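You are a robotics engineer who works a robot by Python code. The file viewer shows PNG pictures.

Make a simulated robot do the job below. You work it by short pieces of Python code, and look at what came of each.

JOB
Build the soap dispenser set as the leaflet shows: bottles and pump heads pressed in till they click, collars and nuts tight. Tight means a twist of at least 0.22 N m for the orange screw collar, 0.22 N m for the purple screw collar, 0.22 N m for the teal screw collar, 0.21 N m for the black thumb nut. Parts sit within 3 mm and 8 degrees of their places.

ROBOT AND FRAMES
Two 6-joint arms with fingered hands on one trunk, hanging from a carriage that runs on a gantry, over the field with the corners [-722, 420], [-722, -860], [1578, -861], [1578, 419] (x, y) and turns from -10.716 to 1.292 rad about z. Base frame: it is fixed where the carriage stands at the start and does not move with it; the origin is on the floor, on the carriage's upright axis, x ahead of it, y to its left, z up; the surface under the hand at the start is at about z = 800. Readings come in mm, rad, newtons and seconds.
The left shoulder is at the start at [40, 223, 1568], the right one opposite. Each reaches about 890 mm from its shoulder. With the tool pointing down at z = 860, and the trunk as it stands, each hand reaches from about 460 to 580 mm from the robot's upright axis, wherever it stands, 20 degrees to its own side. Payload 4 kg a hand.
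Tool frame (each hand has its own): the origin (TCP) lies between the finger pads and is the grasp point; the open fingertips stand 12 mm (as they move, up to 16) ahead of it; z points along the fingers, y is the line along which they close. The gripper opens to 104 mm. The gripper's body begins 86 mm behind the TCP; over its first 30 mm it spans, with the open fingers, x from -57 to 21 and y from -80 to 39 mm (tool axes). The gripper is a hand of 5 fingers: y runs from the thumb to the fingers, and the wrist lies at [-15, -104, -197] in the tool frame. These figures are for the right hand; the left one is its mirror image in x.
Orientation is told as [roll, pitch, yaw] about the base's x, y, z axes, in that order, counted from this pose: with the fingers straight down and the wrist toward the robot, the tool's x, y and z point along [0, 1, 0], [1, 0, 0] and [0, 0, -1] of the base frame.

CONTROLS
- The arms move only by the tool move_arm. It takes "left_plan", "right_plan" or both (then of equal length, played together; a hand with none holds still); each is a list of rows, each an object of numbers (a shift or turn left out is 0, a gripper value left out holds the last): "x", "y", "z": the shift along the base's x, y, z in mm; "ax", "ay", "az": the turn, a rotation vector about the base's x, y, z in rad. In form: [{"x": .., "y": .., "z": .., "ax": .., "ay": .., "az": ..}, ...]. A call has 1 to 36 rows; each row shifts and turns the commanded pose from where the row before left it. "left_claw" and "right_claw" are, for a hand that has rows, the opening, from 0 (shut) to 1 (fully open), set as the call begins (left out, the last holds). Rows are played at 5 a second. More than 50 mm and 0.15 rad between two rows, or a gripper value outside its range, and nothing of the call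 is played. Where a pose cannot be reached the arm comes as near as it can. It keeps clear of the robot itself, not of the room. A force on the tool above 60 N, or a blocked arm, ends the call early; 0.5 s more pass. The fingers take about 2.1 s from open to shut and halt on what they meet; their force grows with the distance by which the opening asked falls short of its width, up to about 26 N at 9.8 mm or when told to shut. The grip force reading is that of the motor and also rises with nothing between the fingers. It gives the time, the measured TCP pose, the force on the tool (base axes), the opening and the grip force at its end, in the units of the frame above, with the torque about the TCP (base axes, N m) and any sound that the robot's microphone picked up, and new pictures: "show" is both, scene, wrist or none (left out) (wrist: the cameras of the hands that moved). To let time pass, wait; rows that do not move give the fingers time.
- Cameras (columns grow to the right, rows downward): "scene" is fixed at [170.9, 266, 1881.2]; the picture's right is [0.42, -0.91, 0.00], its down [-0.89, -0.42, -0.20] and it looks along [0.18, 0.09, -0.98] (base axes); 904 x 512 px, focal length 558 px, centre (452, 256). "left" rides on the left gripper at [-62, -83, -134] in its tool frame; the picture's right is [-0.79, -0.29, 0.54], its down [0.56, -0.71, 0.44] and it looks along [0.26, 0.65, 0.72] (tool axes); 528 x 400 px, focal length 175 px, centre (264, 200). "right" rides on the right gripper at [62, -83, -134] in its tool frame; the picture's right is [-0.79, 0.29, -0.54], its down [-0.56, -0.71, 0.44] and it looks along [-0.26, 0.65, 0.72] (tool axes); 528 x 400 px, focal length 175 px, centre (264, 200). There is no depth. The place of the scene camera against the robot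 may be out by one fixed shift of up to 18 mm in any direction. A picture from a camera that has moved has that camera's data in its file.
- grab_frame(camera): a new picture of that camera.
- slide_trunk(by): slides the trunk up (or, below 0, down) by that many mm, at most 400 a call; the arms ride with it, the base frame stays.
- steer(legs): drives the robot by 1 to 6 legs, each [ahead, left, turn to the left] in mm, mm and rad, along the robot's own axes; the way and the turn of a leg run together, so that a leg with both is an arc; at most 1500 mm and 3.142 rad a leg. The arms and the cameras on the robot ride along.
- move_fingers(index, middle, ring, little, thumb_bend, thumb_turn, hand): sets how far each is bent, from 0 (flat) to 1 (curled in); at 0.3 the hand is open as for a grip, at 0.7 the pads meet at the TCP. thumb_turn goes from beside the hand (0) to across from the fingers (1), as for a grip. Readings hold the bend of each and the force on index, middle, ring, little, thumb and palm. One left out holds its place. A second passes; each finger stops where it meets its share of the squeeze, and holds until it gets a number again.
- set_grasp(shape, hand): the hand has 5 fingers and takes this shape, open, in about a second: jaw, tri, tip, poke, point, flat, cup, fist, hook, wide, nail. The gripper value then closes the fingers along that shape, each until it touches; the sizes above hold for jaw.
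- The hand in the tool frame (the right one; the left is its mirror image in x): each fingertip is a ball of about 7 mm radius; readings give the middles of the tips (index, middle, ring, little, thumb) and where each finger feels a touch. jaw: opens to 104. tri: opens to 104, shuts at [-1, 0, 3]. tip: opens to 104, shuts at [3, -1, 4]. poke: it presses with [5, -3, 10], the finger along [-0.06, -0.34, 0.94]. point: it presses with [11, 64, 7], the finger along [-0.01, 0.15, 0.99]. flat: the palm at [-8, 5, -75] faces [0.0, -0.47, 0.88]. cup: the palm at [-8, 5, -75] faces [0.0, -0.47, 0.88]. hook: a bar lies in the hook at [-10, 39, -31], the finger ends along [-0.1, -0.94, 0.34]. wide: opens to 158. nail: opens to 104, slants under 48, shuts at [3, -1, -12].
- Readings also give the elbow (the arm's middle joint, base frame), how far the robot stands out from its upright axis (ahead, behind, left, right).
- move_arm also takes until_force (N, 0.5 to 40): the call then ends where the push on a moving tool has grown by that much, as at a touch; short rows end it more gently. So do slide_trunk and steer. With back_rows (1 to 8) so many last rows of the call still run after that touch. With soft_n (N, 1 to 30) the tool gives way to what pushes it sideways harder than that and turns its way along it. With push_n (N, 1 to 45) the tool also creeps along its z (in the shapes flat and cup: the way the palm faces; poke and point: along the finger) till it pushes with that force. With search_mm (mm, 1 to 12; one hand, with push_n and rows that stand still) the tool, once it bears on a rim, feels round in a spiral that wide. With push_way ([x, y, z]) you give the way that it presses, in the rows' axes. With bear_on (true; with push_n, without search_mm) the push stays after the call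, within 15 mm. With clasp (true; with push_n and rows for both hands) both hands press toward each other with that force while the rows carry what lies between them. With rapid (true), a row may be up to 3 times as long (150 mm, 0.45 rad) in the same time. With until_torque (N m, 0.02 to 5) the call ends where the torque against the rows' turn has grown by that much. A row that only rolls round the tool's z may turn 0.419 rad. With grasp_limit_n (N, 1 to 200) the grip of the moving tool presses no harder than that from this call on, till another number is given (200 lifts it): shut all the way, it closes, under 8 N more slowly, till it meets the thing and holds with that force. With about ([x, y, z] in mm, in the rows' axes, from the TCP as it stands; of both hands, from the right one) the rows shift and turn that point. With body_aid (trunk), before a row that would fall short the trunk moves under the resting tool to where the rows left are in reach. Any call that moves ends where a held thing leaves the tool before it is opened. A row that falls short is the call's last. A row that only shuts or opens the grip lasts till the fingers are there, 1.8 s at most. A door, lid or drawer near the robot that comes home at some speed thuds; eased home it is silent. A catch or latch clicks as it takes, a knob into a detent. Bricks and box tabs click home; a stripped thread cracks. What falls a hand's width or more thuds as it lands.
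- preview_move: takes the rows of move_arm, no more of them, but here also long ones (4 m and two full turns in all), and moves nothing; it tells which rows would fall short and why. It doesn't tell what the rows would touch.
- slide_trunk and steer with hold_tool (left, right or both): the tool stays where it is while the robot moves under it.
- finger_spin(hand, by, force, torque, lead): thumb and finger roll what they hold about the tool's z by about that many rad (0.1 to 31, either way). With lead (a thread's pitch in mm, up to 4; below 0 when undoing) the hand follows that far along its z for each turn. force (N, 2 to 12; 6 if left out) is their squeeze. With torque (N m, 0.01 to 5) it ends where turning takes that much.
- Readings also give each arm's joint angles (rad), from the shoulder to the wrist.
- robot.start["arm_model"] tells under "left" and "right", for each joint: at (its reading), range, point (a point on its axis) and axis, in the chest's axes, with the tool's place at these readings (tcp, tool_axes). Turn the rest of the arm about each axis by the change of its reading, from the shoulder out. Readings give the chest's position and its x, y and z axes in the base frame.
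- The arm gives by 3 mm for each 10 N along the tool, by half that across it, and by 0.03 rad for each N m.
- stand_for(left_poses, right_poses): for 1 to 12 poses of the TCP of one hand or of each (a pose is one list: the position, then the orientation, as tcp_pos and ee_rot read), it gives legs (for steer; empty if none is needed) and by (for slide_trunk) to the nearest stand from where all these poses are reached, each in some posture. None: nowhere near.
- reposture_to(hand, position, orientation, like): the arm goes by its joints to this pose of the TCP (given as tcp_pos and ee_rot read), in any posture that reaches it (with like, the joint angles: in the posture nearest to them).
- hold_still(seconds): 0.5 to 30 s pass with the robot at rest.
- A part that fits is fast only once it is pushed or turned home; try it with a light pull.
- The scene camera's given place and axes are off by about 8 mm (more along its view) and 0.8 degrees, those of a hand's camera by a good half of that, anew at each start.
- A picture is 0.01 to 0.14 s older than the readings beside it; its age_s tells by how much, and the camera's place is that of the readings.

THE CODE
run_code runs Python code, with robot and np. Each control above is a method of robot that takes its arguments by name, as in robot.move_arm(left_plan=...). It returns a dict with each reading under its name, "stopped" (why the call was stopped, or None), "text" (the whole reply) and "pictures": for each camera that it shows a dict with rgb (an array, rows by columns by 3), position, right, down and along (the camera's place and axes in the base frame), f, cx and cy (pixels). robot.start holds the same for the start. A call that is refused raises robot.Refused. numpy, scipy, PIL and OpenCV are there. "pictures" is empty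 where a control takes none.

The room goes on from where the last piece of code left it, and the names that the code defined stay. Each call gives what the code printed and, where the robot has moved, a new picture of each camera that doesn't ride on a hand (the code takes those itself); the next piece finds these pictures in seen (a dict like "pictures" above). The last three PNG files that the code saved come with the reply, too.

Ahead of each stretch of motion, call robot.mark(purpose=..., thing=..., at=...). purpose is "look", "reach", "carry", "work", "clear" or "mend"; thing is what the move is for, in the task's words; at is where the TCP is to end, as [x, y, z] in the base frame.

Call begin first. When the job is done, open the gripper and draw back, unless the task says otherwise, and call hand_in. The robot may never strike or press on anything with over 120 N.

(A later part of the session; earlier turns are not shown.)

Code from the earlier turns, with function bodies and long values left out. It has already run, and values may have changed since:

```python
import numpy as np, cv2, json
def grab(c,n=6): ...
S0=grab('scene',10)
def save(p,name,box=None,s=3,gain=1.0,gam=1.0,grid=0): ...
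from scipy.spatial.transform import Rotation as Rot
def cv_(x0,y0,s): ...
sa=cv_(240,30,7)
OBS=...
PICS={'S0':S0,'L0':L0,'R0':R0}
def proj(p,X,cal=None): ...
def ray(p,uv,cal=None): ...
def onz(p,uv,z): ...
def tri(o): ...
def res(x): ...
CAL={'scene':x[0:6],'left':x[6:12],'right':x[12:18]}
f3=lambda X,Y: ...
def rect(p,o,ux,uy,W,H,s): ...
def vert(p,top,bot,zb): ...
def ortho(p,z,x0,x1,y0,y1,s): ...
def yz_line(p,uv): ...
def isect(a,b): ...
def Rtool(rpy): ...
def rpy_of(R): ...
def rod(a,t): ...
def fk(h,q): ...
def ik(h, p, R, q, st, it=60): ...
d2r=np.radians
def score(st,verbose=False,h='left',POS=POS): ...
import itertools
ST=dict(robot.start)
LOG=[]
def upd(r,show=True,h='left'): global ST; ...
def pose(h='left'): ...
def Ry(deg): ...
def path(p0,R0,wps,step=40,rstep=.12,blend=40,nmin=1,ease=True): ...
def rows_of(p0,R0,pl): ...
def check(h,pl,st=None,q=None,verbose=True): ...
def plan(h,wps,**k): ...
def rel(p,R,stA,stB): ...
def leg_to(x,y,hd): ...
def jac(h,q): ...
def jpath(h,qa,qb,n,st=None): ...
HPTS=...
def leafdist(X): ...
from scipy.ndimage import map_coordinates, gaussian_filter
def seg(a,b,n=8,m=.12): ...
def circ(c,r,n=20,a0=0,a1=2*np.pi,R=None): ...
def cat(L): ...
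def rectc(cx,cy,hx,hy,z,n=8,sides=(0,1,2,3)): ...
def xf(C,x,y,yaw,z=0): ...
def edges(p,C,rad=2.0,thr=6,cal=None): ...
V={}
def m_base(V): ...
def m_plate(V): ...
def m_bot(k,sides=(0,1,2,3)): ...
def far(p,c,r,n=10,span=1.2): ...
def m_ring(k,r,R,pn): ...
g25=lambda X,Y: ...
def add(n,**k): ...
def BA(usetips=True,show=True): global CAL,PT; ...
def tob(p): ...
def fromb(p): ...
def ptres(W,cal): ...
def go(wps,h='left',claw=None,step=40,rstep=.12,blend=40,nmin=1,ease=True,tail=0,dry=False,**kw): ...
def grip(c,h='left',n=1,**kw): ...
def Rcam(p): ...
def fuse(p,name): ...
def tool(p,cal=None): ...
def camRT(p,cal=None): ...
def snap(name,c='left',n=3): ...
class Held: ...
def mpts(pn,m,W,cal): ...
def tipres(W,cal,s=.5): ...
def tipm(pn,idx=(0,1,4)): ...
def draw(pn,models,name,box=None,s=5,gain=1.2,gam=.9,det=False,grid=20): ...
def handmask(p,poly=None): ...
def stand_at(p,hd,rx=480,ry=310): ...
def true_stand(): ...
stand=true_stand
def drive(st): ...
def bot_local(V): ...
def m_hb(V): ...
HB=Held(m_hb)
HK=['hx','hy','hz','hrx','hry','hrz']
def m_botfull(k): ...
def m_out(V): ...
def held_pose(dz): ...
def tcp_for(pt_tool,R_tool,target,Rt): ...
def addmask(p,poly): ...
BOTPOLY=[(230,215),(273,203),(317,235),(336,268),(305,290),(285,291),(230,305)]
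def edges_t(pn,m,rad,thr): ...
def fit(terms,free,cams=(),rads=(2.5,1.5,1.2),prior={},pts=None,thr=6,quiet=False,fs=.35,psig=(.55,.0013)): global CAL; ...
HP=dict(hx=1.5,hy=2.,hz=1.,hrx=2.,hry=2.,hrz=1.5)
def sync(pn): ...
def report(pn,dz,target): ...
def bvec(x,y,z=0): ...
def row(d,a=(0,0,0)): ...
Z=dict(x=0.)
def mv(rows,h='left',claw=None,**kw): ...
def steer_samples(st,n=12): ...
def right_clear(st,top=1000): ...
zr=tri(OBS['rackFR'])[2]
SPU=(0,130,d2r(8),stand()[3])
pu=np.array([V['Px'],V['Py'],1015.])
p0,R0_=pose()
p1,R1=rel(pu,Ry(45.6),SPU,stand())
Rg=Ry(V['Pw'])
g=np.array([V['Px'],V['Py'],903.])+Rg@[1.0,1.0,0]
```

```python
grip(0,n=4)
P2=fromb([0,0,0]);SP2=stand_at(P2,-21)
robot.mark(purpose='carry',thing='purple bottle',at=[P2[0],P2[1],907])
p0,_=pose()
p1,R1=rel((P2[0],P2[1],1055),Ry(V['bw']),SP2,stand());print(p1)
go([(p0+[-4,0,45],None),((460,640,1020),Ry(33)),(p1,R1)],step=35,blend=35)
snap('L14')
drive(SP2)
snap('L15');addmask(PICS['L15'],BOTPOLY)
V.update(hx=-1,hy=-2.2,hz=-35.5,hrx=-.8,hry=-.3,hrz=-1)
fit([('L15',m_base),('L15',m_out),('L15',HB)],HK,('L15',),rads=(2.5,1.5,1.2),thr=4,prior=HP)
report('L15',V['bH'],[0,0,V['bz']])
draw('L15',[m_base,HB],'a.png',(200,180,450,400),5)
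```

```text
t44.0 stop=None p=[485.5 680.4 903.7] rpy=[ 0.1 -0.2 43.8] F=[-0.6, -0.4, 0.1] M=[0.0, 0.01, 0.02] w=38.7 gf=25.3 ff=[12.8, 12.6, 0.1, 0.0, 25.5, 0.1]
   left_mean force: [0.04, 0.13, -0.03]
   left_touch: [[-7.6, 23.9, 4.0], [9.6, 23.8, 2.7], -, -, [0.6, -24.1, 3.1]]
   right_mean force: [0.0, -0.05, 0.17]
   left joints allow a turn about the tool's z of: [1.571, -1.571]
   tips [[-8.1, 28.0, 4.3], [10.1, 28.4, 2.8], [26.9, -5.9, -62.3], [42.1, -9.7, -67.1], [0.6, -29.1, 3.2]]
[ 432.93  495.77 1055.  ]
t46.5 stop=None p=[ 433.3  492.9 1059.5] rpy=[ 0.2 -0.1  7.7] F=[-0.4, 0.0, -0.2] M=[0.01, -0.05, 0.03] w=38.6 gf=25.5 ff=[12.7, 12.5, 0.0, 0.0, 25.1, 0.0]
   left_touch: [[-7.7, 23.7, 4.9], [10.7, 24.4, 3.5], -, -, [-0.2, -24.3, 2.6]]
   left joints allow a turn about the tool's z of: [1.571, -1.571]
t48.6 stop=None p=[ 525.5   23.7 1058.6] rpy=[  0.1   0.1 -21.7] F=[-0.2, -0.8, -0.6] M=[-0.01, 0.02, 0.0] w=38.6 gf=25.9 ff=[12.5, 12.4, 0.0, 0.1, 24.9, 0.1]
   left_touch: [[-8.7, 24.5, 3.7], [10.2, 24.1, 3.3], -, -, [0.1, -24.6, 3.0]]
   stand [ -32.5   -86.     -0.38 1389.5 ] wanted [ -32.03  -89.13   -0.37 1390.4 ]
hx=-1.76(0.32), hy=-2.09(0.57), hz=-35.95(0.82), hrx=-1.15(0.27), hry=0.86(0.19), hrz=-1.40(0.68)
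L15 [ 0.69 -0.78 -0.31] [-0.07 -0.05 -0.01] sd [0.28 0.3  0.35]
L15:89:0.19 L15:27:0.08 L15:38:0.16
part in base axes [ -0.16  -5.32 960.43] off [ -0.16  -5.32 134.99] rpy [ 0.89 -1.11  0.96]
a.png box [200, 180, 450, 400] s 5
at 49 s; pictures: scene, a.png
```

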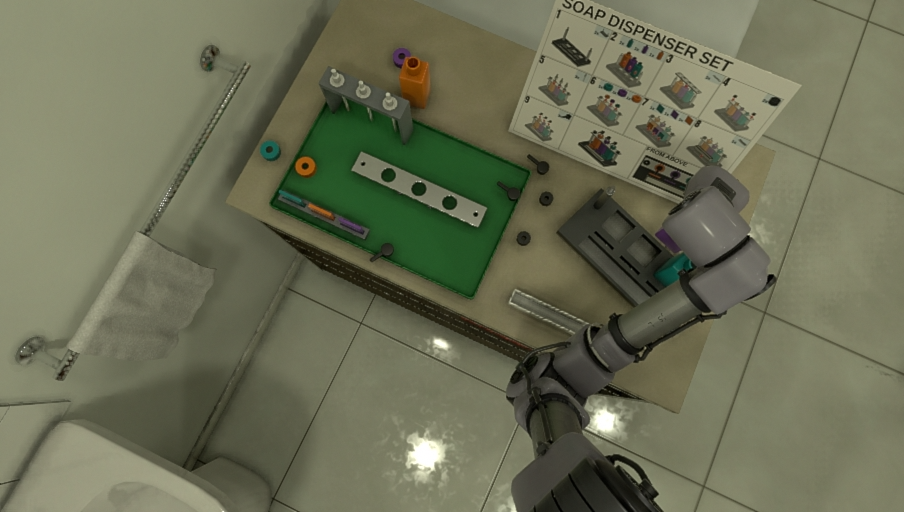

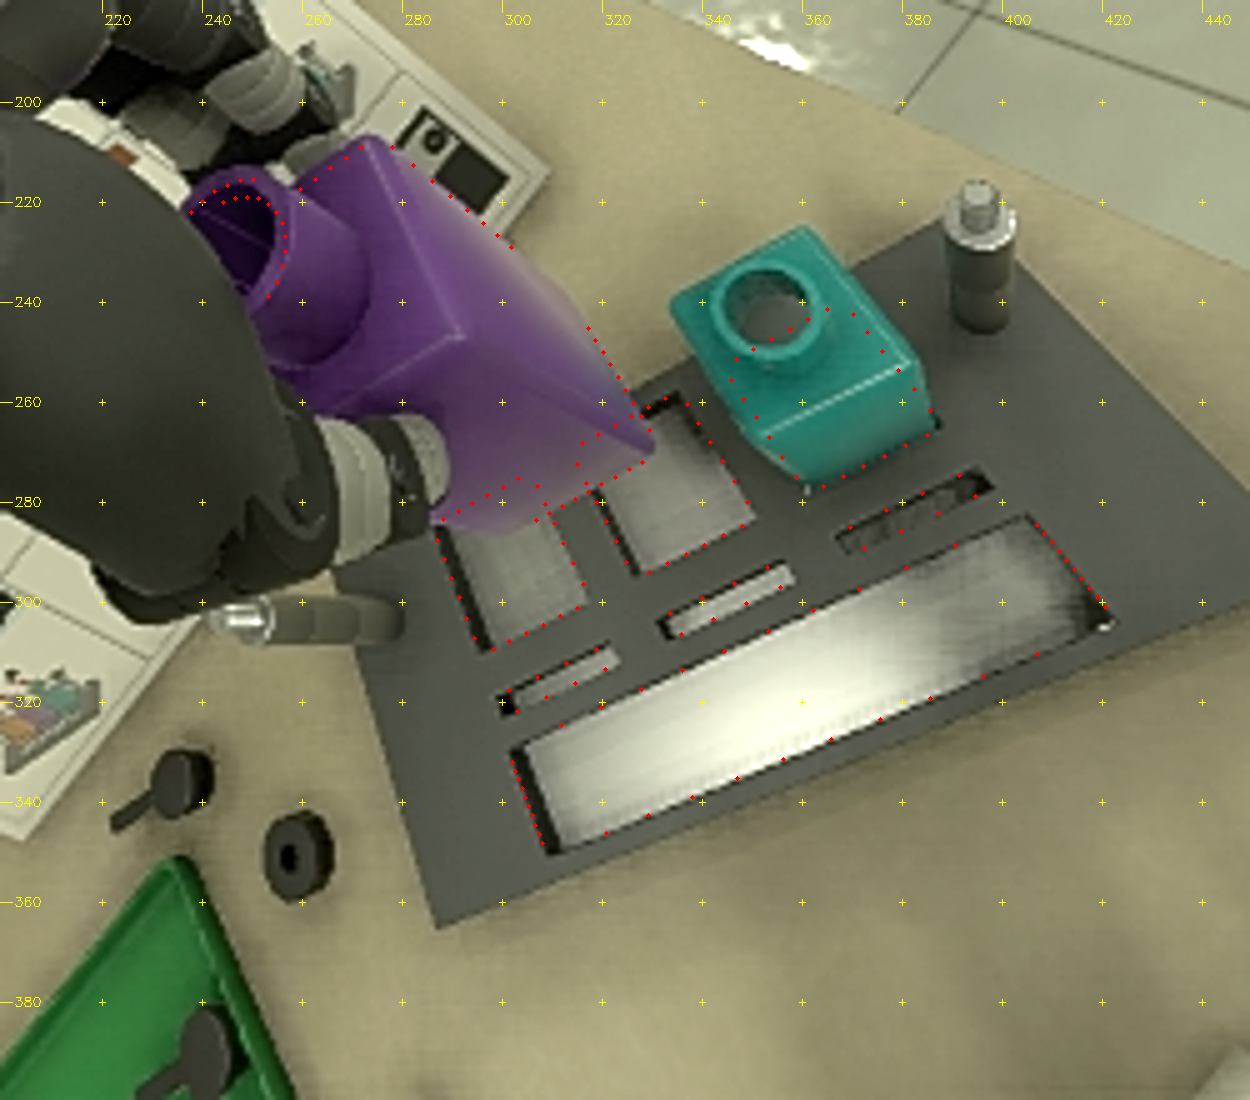

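```python
V['Tx'],V['Ty'],_=fromb([0,-V['pitch'],0]);V['Tw']=V['bw'];V['Tz']=944.
fit([('L15',m_bot('T')),('S6',m_bot('T',())),('L11',m_bot('T',()))],['Tx','Ty','Tz','bh','Tw'],rads=(2,1.2),thr=5,prior=dict(Tx=1.,Ty=1.,Tz=2.))
print(tob([V['Tx'],V['Ty'],V['Tz']]))
V.update(hx=-1,hy=0,hz=-35.5,hrx=0,hry=0,hrz=0)
fit([('L15',HB)],HK,rads=(2,1.5,1.2),thr=4,prior=HP)
report('L15',V['bH'],[0,0,V['bz']])
draw('L15',[m_bot('T'),HB],'a.png',(220,195,410,300),7,det=True)
```

```text
Tx=502.05(0.38), Ty=-34.83(0.24), Tz=944.77(1.17), bh=23.56(0.22), Tw=-22.07(0.92)
L15:39:0.13 S6:13:0.16
[ -0.71 -67.92 944.77]
hx=-1.23(0.31), hy=0.18(0.54), hz=-36.16(0.76), hrx=0.31(0.25), hry=0.52(0.16), hrz=-1.32(0.64)
L15:47:0.15
part in base axes [ -0.27  -5.38 960.61] off [ -0.27  -5.38 135.17] rpy [0.56 0.35 0.88]
a.png box [220, 195, 410, 300] s 7
at 49 s; pictures: a.png
```

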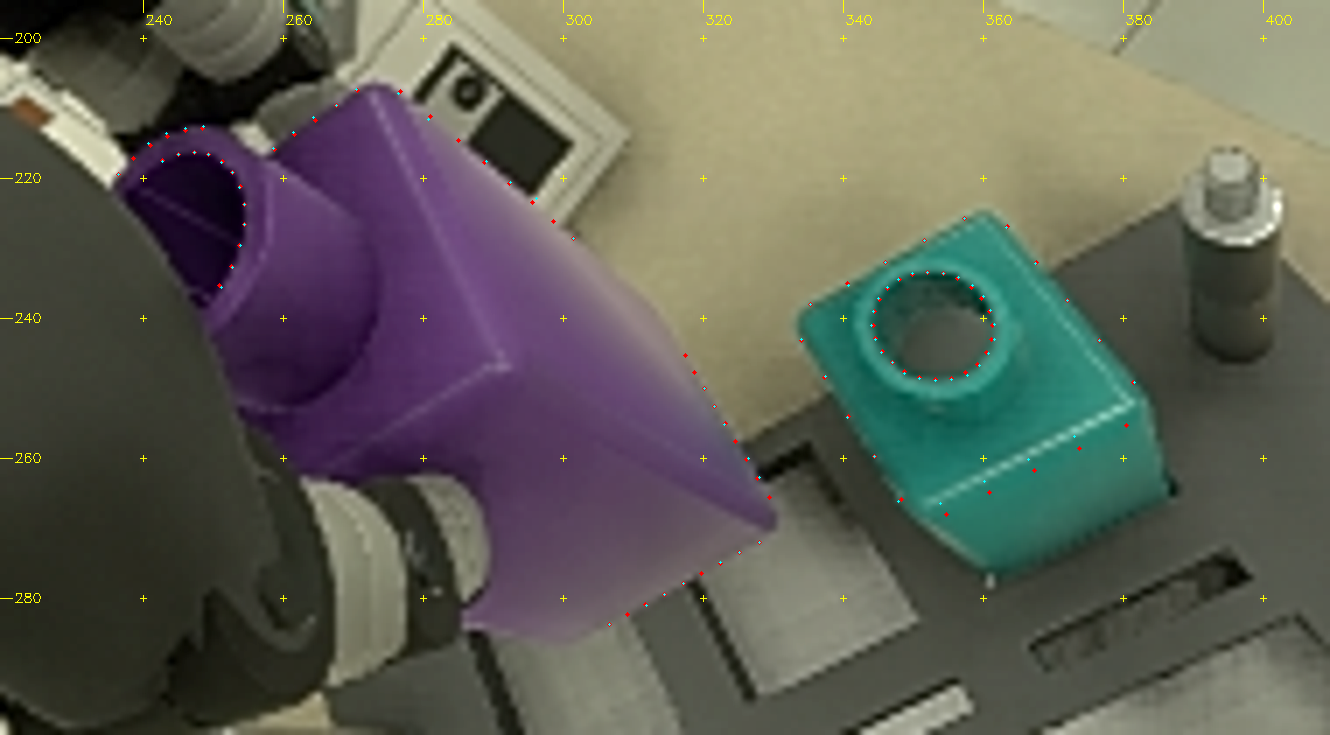

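```python
sync('L15');BIAS=np.array([-1.2,-.6,0])
b,Rb=held_pose(V['bH'])
tg,Rg=tcp_for(b,Rb,fromb(np.array([0,0,V['bz']+8])+BIAS),Ry(V['bw']))
go([(tg+[0,0,110],Rg),(tg,None)],step=28,blend=10)
snap('L16');addmask(PICS['L16'],BOTPOLY);addmask(PICS['L16'],[(295,170),(375,170),(375,265),(330,275)])
fit([('L16',m_base),('L16',m_out),('L16',HB)],HK,('L16',),rads=(2,1.2),thr=4,prior=HP)
report('L16',V['bH'],np.array([0,0,V['bz']])+BIAS)
draw('L16',[m_base,HB],'a.png',(220,180,450,380),5)
```

```text
t50.3 stop=None p=[524.8  26.9 932.5] rpy=[ -0.5  -0.4 -22.5] F=[0.3, -0.1, -0.2] M=[-0.03, -0.02, 0.0] w=38.7 gf=25.9 ff=[12.5, 12.5, 0.0, 0.0, 24.9, 0.1]
   left_touch: [[-7.9, 24.2, 4.7], [10.6, 24.2, 3.2], -, -, [-0.1, -24.0, 2.4]]
   left joints allow a turn about the tool's z of: [1.745, -2.094]
hx=-1.30(0.30), hy=0.00(0.53), hz=-36.43(0.76), hrx=0.22(0.24), hry=0.56(0.16), hrz=-1.79(0.58)
L16 [ 0.99  0.09 -0.37] [-0.01 -0.04 -0.  ] sd [0.16 0.2  0.22]
L16:53:0.15 L16:24:0.05 L16:46:0.09
part in base axes [ -1.14  -2.78 834.13] off [ 0.06 -2.18  8.69] rpy [ 0.04 -0.13  0.56]
a.png box [220, 180, 450, 380] s 5
at 50 s; pictures: scene, a.png
```

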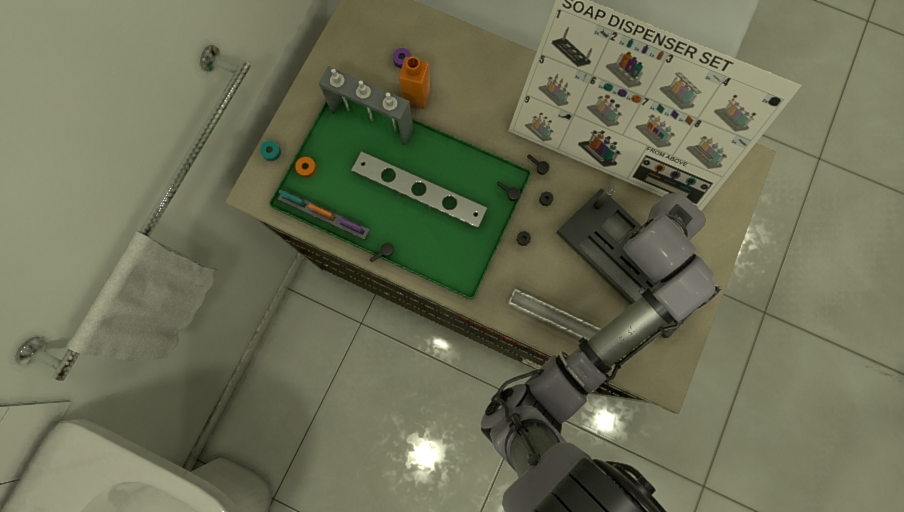

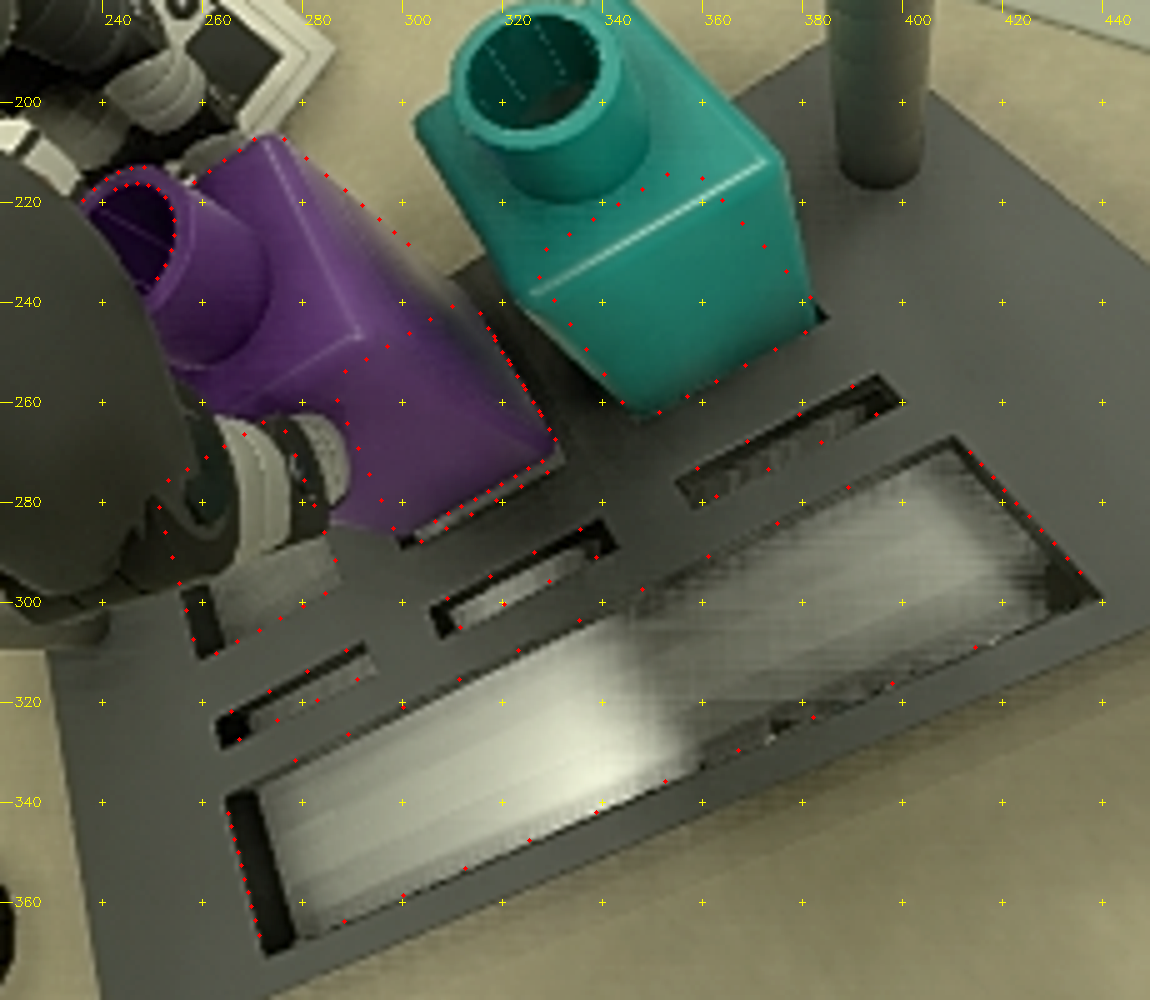

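```python
def corr(pn,b,Rb,target,Rt):
    "row that brings the held point b over the target (x,y only) and the part's axes to Rt"
    tp,tR=tool(PICS[pn]);w=tp+tR@b
    tg,Rg=tcp_for(b,Rb,[target[0],target[1],w[2]],Rt)
    return tg-tp,Rot.from_matrix(Rg@tR.T).as_rotvec()
b,Rb=held_pose(V['bH'])
d,a=corr('L16',b,Rb,fromb(BIAS),Ry(V['bw']));print(d,np.degrees(a))
robot.mark(purpose='work',thing='purple bottle',at=[P2[0],P2[1],908])
mv([row(d,a)]+[Z]*8,push_n=6)
print('bottom z',pose()[0][2]-b[2])
```

```text
[ 0.96  2.03 -0.  ] [ 0.01  0.13 -0.56]
t52.4 stop=None p=[526.5  28.1 908.9] rpy=[ -0.4  -0.5 -22.9] F=[0.3, -0.2, -0.8] M=[0.04, 0.04, 0.03] w=38.7 gf=26.1 ff=[12.4, 12.5, 0.1, 0.0, 24.9, 0.0]
   left_mean force: [-0.1, 0.05, -0.42]
   left_touch: [[-8.2, 23.8, 3.9], [9.8, 24.5, 3.7], -, -, [-0.1, -24.5, 3.1]]
   right_mean force: [0.05, 0.06, 0.17]
   left joints allow a turn about the tool's z of: [1.92, -2.269]
bottom z 811.3358169054275
at 52 s; pictures: scene
```

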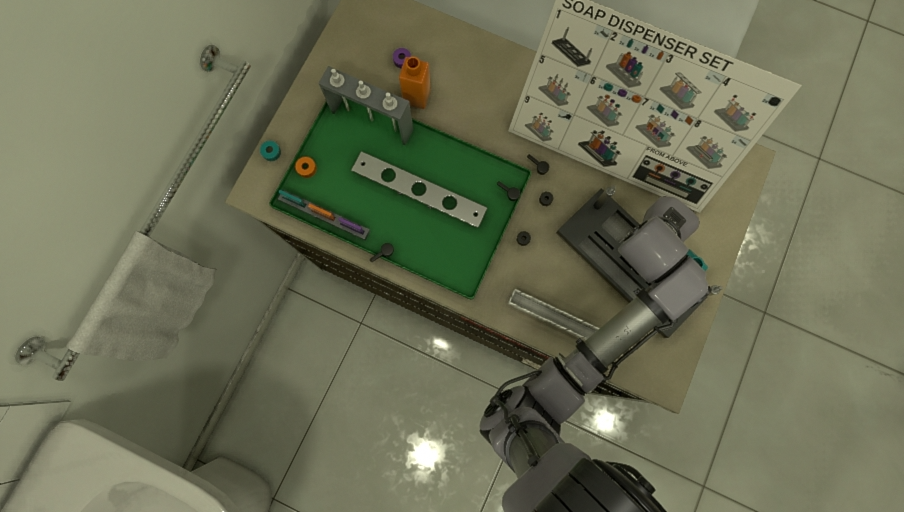

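```python
r=mv([Z]*7,push_n=20)
print('bottom z',pose()[0][2]-b[2])
if 'heard: snap' in r['text']:
    up=(ST['left_force'][2]+3.5)*.48
    mv([row((0,0,up/4))]*4+[Z]*2)
```

```text
t54.0 stop=None p=[528.3  27.3 906.2] rpy=[ -0.2  -0.7 -22.9] F=[-4.4, 1.2, 18.6] M=[0.0, 0.17, 0.07] w=38.7 gf=26.3 ff=[12.1, 11.6, 0.1, 0.1, 28.5, 0.1]
   left_mean force: [-4.25, 0.97, 15.11]
   left_touch: [[-8.2, 22.1, 2.8], [9.3, 22.0, 3.9], -, -, [-0.9, -26.1, 3.2]]
   right_mean force: [0.04, 0.07, -0.03]
   left joints allow a turn about the tool's z of: [1.92, -2.269]
   heard: snap
bottom z 808.6358169054275
t55.3 stop=None p=[527.4  27.7 906.4] rpy=[ -0.6  -0.5 -22.7] F=[0.7, -0.7, -0.2] M=[-0.03, -0.01, 0.03] w=38.1 gf=25.8 ff=[12.3, 12.4, 0.0, 0.0, 24.2, 0.0]
   left_mean force: [0.26, -1.08, 0.4]
   left_touch: [[-8.0, 23.0, 3.6], [10.7, 23.1, 2.5], -, -, [-0.8, -24.0, 2.7]]
   right_mean force: [-0.2, -0.26, 0.43]
   left joints allow a turn about the tool's z of: [1.92, -2.269]
at 55 s; pictures: scene
```

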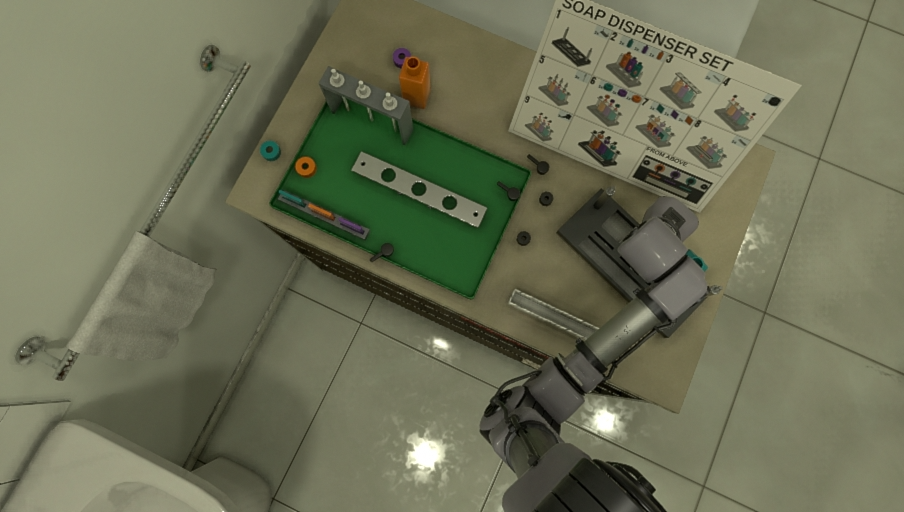

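```python
mv([row((0,0,1.8))]+[Z]*3)
assert ST['left_mean force'][2]<-2
p0,_=pose()
SOR=(55,60,d2r(7),stand()[3]);right_clear(SOR,945)
po=np.array([V['Ox'],V['Oy'],1012.])
check('left',[(po,Ry(9)),(po-[0,0,115],Ry(9))],SOR,[0,.4,0,1.3,0,-.9,0])
p1,R1=rel(po,Ry(9),SOR,stand());print(p1,np.degrees(rpy_of(R1)))
print([rel(p1,R1,stand(),s)[0].round() for s in steer_samples(SOR,6)],[round(leafdist(rel(p1,R1,stand(),s)[0]+(HPTS*[-1,1,1])@rel(p1,R1,stand(),s)[1].T)) for s in steer_samples(SOR,12)])
```

```text
t56.2 stop=None p=[526.9  27.8 906.8] rpy=[ -0.5  -0.5 -22.7] F=[2.3, 0.0, -5.4] M=[-0.02, -0.08, -0.02] w=38.0 gf=25.7 ff=[12.8, 12.8, 0.0, 0.0, 23.4, 0.0]
   left_mean force: [2.71, -1.04, -5.21]
   left_touch: [[-8.5, 23.5, 3.9], [9.4, 22.9, 3.0], -, -, [-0.5, -24.5, 3.2]]
   right_mean force: [-0.08, 0.16, -0.15]
   left joints allow a turn about the tool's z of: [1.92, -2.269]
right hand: to assembly 98, to leaflet 300, end [ 535. -295.  996.] lowest 961.0
left n=2 err=0.0 margin=0.71 maxjump=0.59 q=[ 0.59  0.31  0.95  0.36 -0.92 -0.18] elbow=[ 260.  415. 1133.] elbow max y=434 min z=1133
[ 726.87   86.4  1012.  ] [  0.     0.   -19.51]
[array([ 727.,   86., 1012.]), array([ 729.,  186., 1012.]), array([ 721.,  286., 1012.]), array([ 704.,  385., 1012.]), array([ 677.,  481., 1012.]), array([ 640.,  574., 1012.])] [5, 4, 5, 6, 1, 1, 3, 23, 69, 116, 164, 211]
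at 56 s; pictures: scene
```

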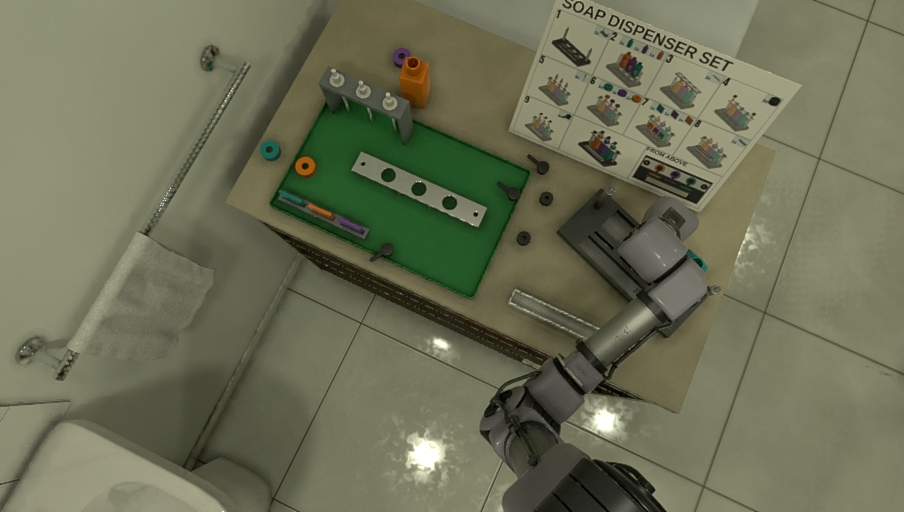

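```python
LH=HPTS*[-1,1,1]
def left_clear(st,p=None,R=None):
    if p is None: p,R=pose()
    out=[rel(p,R,stand(),s) for s in steer_samples(st)]
    d=min(leafdist(a+LH@b_.T) for a,b_ in out);print('left: leaflet %.0f'%d,'way',[o[0][:2].round().tolist() for o in out[::2]],out[-1][0].round());return d
robot.mark(purpose='clear',thing='purple bottle',at=(p0+[0,0,105]).tolist())
mv([row((0,0,-2))]+[Z]*3,claw=0.62)
go([((p0[0],p0[1],1012),Ry(-21))],step=40,claw=0.58)
snap('L17')
assert left_clear(SOR)>40
robot.mark(purpose='reach',thing='orange bottle',at=[V['Ox'],V['Oy'],900])
drive(SOR)
snap('L18');snap('S7','scene')
go([((po[0]-15,po[1]-15,1012),Ry(9)),((po[0],po[1],990),Ry(9))],step=40,blend=30)
snap('L19')
V['Oz']=935
fit([('L19',m_botfull('O')),('L19',m_bot('O',(3,))),('S4',m_bot('O')),('L18',m_bot('O',())),('L12',m_bot('O',())),('L19',m_plate),('L19',m_ring('cP','cr','cR','L19')),('L18',m_plate)],['Ox','Oy','Ow','Oz'],('L19','L18'),rads=(2.5,1.5,1.2),thr=4)
draw('L19',[m_botfull('O'),m_bot('O')],'a.png',(150,150,400,400),5)
```

```text
t57.5 stop=None p=[526.1  27.6 908.9] rpy=[ -0.5  -0.5 -22.9] F=[0.0, -0.3, -0.2] M=[0.02, -0.03, -0.01] w=63.1 gf=0.2 ff=[0.1, 0.0, 0.0, 0.0, 0.1, 0.0]
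   left_mean force: [0.6, -0.57, -0.36]
   right_mean force: [-0.04, 0.07, 0.09]
   left joints allow a turn about the tool's z of: [1.92, -2.269]
t59.5 stop=None p=[ 529.    30.4 1009.1] rpy=[ -0.2   0.2 -21. ] F=[-0.1, -0.2, -0.1] M=[0.0, 0.04, 0.0] w=59.8 gf=0.1 ff=[0.0, 0.0, 0.0, 0.0, 0.1, 0.1]
   left joints allow a turn about the tool's z of: [1.571, -1.745]
left: leaflet 146 way [[529.0, 30.0], [537.0, 104.0], [539.0, 177.0], [534.0, 251.0], [522.0, 324.0], [504.0, 395.0]] [ 493.  431. 1009.]
t61.6 stop=None p=[ 496.3  423.6 1010.2] rpy=[0.1 0.3 6.8] F=[-0.2, -1.4, -0.2] M=[0.0, -0.02, 0.06] w=59.9 gf=0.0 ff=[0.1, 0.0, 0.0, 0.0, 0.0, 0.0]
   stand [  55.2    57.3     0.11 1390.8 ] wanted [  55.     60.      0.12 1389.4 ]
t63.5 stop=None p=[639.4 576.3 992. ] rpy=[-0.2 -0.1  9. ] F=[-0.6, -0.2, 0.1] M=[-0.02, -0.01, 0.01] w=59.9 gf=0.1 ff=[0.0, 0.0, 0.0, 0.0, 0.0, 0.0]
   left joints allow a turn about the tool's z of: [0.873, -1.745]
Ox=641.73(0.33), Oy=575.80(0.15), Ow=8.60(0.67), Oz=934.60(0.50)
L19 [0.15 0.5  0.01] [0.01 0.02 0.01] sd [0.29 0.24 0.43]
L18 [-0.05  0.33 -0.27] [-0.01  0.   -0.01] sd [0.26 0.26 0.36]
L19:49:0.08 L19:28:0.19 S4:43:0.16 L12:24:0.18 L19:24:0.08 L18:101:0.22
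a.png box [150, 150, 400, 400] s 5
at 64 s; pictures: scene, a.png
```

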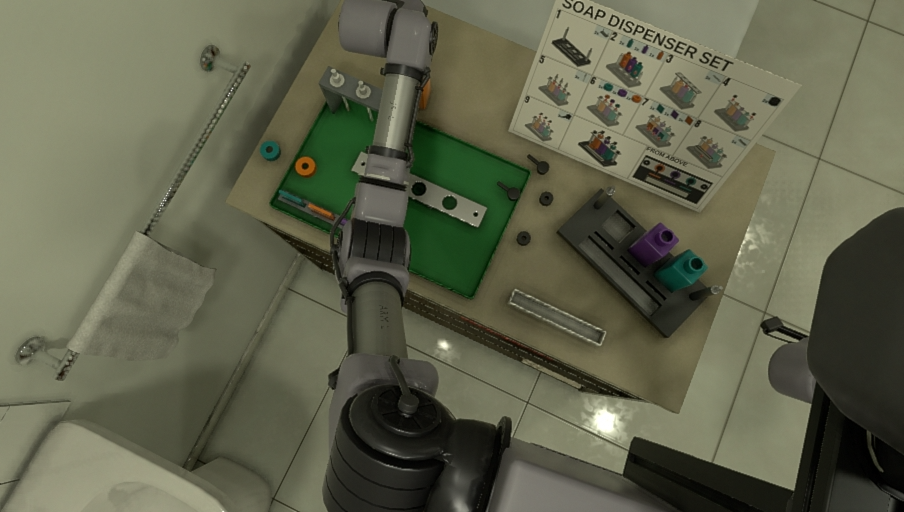

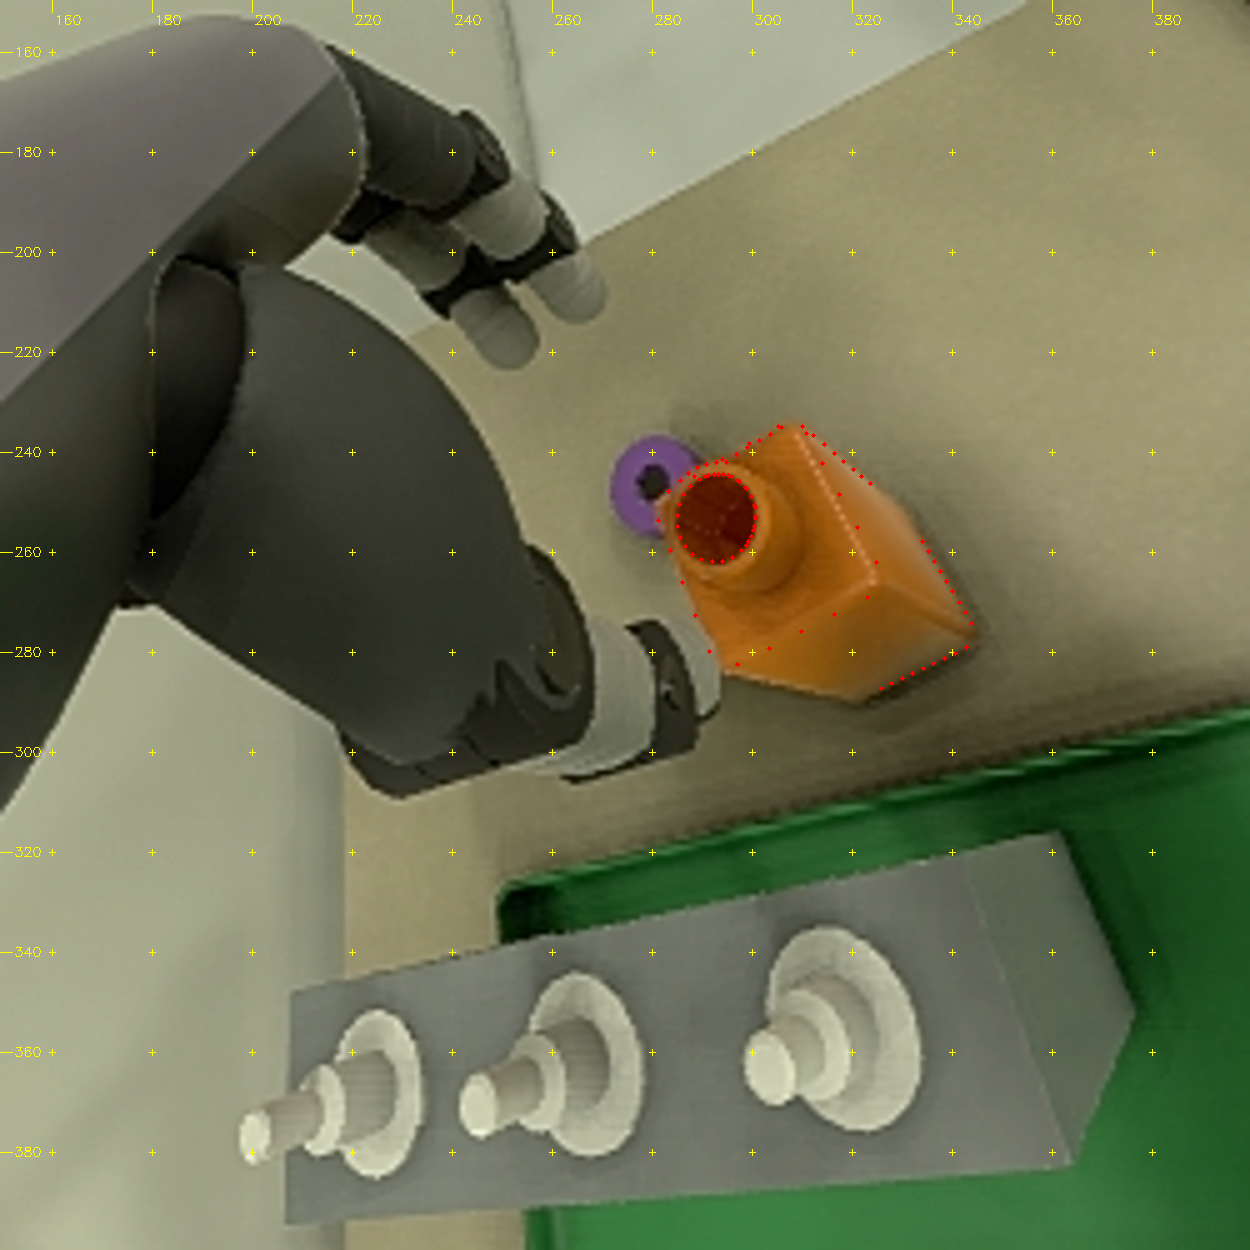

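```python
sync('L19');Rg=Ry(V['Ow'])
g=np.array([V['Ox'],V['Oy'],899.5])+Rg@[0.5,0.8,0]
go([(g+[0,0,62],Rg),(g,None)],step=12,blend=5,ease=False,until_force=2.5)
assert LOG[-1]['stopped'] is None
grip(0,n=4)
P1=fromb([0,V['pitch'],0]);SP1=stand_at(P1,-21)
robot.mark(purpose='carry',thing='orange bottle',at=[P1[0],P1[1],907])
p0,_=pose()
p1,R1=rel((P1[0],P1[1],1060),Ry(V['bw']),SP1,stand());print(p1)
go([(p0+[2,0,60],None),((635,480,1040),None),(p1,R1)],step=35,blend=40)
snap('L20');assert left_clear(SP1)>40
drive(SP1)
snap('L21');addmask(PICS['L21'],BOTPOLY)
V.update(hx=-1,hy=0,hz=-35.5,hrx=0,hry=0,hrz=-1)
fit([('L21',m_base),('L21',m_out),('L21',HB)],HK,('L21',),rads=(2.5,1.5,1.2),thr=4,prior=HP)
report('L21',V['bH'],[0,V['pitch'],V['bz']])
draw('L21',[m_base,HB],'a.png',(200,180,450,400),5)
```

```text
t67.6 stop=None p=[645.  575.4 897.6] rpy=[0.2 0.1 8.7] F=[-0.4, 0.0, 0.2] M=[-0.01, 0.0, 0.02] w=59.9 gf=0.1 ff=[0.0, 0.0, 0.0, 0.0, 0.0, 0.0]
   left joints allow a turn about the tool's z of: [0.524, -1.396]
t69.5 stop=None p=[644.9 575.5 897.6] rpy=[0.2 0.1 8.7] F=[-0.8, -0.2, -0.2] M=[0.0, -0.02, 0.03] w=37.0 gf=26.0 ff=[12.6, 12.9, 0.0, 0.1, 25.4, 0.0]
   left_mean force: [0.07, -0.09, -0.09]
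   left_touch: [[-8.1, 22.4, 3.7], [9.6, 24.2, 4.5], -, -, [0.8, -23.6, 2.9]]
   right_mean force: [-0.1, 0.1, -0.06]
   left joints allow a turn about the tool's z of: [0.524, -1.396]
   tips [[-8.5, 27.7, 3.7], [10.1, 27.8, 4.1], [26.6, -8.0, -62.6], [41.5, -9.5, -67.2], [1.0, -29.5, 3.0]]
[ 497.85  418.95 1060.  ]
t72.1 stop=None p=[ 496.6  420.5 1062.1] rpy=[ 0.  -0.2  6.5] F=[-0.1, 0.2, -0.6] M=[0.04, 0.01, -0.02] w=37.0 gf=26.2 ff=[13.1, 12.9, 0.0, 0.1, 26.1, 0.1]
   left_touch: [[-8.0, 24.1, 3.4], [9.4, 24.1, 4.0], -, -, [0.1, -24.4, 4.1]]
   left joints allow a turn about the tool's z of: [1.571, -1.571]
left: leaflet 160 way [[497.0, 420.0], [518.0, 364.0], [535.0, 305.0], [546.0, 245.0], [552.0, 185.0], [553.0, 124.0]] [ 551.   94. 1062.]
t73.9 stop=None p=[ 553.1   96.3 1061.2] rpy=[  0.   0. -21.] F=[-0.7, -0.7, -0.5] M=[-0.04, 0.02, 0.02] w=37.0 gf=25.6 ff=[13.1, 12.8, 0.0, 0.1, 25.9, 0.0]
   left_touch: [[-8.3, 23.8, 4.1], [9.4, 24.1, 4.9], -, -, [0.3, -24.1, 2.7]]
   stand [  -4.7   -24.     -0.36 1389.8 ] wanted [  -7.54  -25.72   -0.37 1390.8 ]
hx=-0.08(0.35), hy=-0.59(0.61), hz=-35.89(0.86), hrx=0.29(0.30), hry=0.37(0.19), hrz=-0.57(0.68)
L21 [ 0.34  0.14 -0.37] [ 0.02 -0.03  0.02] sd [0.29 0.31 0.36]
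L21:80:0.22 L21:26:0.07 L21:36:0.14
part in base axes [ -1.68  73.12 963.53] off [ -1.68   5.15 138.09] rpy [0.35 0.29 0.83]
a.png box [200, 180, 450, 400] s 5
at 74 s; pictures: scene, a.png
```

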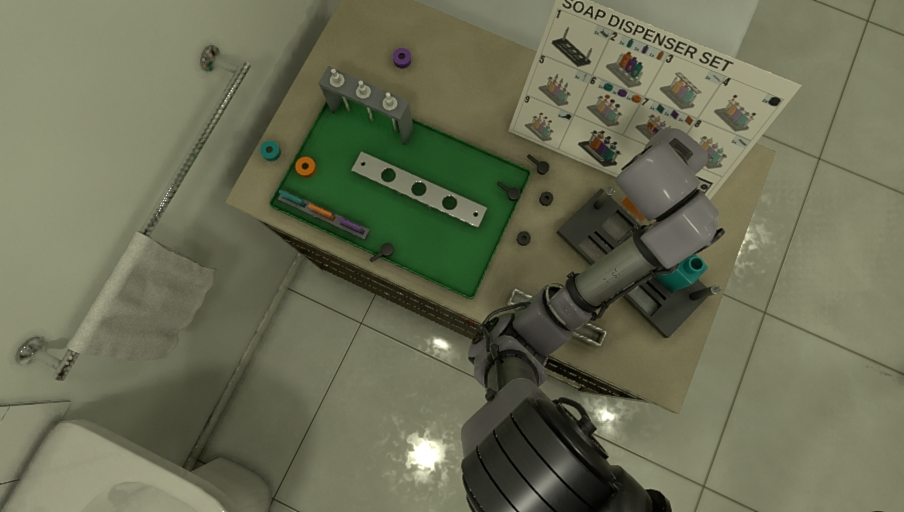

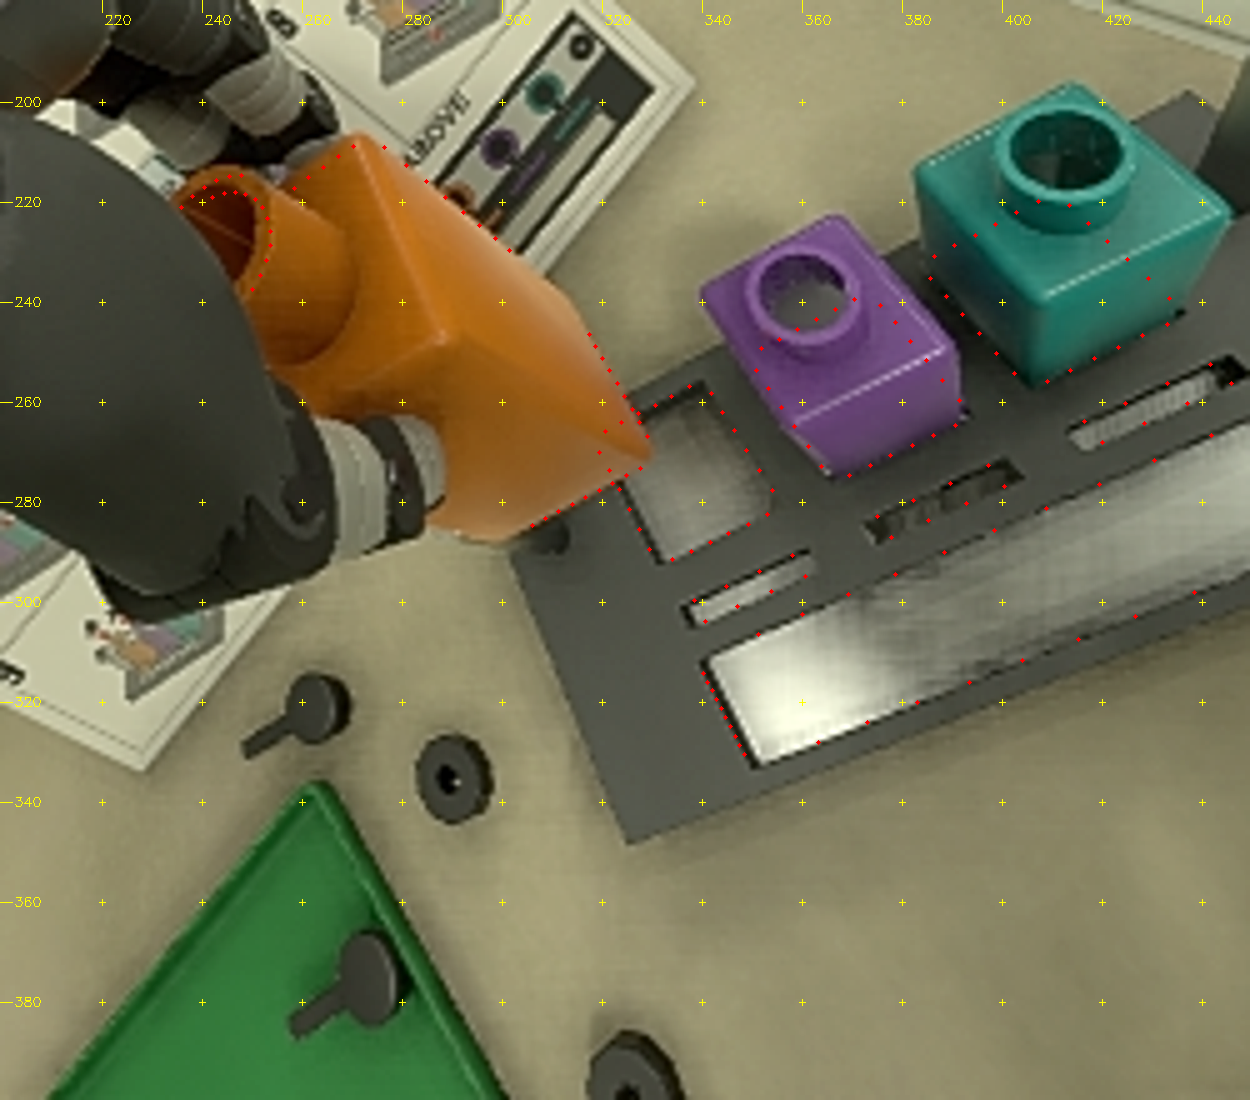

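```python
def coarse(pn,m,keys,span,n=9):
    p=PICS[pn]
    if 'sm' not in p: p['sm']=[gaussian_filter(p['f32'][...,c],.5) for c in range(3)]
    best=(-1,None);V0=[V[k] for k in keys]
    for ds in itertools.product(*[np.linspace(-s,s,n) for s in span]):
        W=dict(V);W.update({k:v+d for k,v,d in zip(keys,V0,ds)})
        X,T=mpts(pn,m,W,CAL);u=proj(p,X);t=proj(p,X+.05*T)-u;t/=np.linalg.norm(t,axis=1)[:,None];nn=np.c_[-t[:,1],t[:,0]]
        a=u+.7*nn;c=u-.7*nn
        g=np.sqrt(sum((map_coordinates(ch,[a[:,1],a[:,0]],order=1,mode='nearest')-map_coordinates(ch,[c[:,1],c[:,0]],order=1,mode='nearest'))**2 for ch in p['sm']))
        if p.get('mask') is not None: g=g*(p['mask'][np.clip(u[:,1].astype(int),0,399),np.clip(u[:,0].astype(int),0,527)]==0)
        s=np.sqrt(np.minimum(g,60)).sum()
        if s>best[0]: best=(s,{k:W[k] for k in keys})
    V.update(best[1]);print('coarse',{k:round(v,1) for k,v in best[1].items()})
V.update(hx=0,hy=0,hz=-37,hrx=0,hry=0,hrz=-1)
coarse('L21',HB,['hx','hy'],[3,3],13)
fit([('L21',HB)],HK,rads=(1.5,1.2),thr=4,prior=HP)
sync('L21')
b,Rb=held_pose(V['bH'])
tg,Rg=tcp_for(b,Rb,fromb(np.array([0,V['pitch'],V['bz']+8])+BIAS),Ry(V['bw']))
go([(tg+[0,0,110],Rg),(tg,None)],step=28,blend=10)
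snap('L22');addmask(PICS['L22'],BOTPOLY);addmask(PICS['L22'],[(295,170),(470,120),(450,230),(375,255),(330,265)])
fit([('L22',m_base),('L22',m_out),('L22',HB)],HK,('L22',),rads=(2,1.2),thr=4,prior=HP)
report('L22',V['bH'],np.array([0,V['pitch'],V['bz']])+BIAS)
draw('L22',[m_base,HB],'a.png',(220,180,450,380),5)
```

```text
coarse {'hx': np.float64(0.5), 'hy': np.float64(1.5)}
hx=0.64(0.35), hy=1.31(0.72), hz=-37.13(0.84), hrx=0.46(0.40), hry=-0.20(0.17), hrz=-1.02(0.65)
L21:39:0.10
t75.6 stop=None p=[549.2  90.6 931. ] rpy=[  0.3  -0.3 -21.9] F=[-0.6, 0.8, -0.4] M=[0.02, -0.04, 0.03] w=37.0 gf=26.4 ff=[13.1, 12.8, 0.0, 0.0, 25.9, 0.0]
   left_touch: [[-8.0, 23.8, 4.8], [10.0, 24.2, 3.6], -, -, [-0.3, -24.4, 3.0]]
   left joints allow a turn about the tool's z of: [1.745, -2.094]
hx=0.32(0.32), hy=0.37(0.55), hz=-37.90(0.78), hrx=1.18(0.26), hry=-0.09(0.18), hrz=-0.52(0.65)
L22 [ 0.23  0.31 -0.42] [ 0.01 -0.02 -0.  ] sd [0.16 0.21 0.23]
L22:50:0.08 L22:14:0.06 L22:48:0.16
part in base axes [ -3.92  67.94 834.02] off [-2.72  0.57  8.58] rpy [ 0.21  0.93 -0.22]
a.png box [220, 180, 450, 380] s 5
at 76 s; pictures: scene, a.png
```

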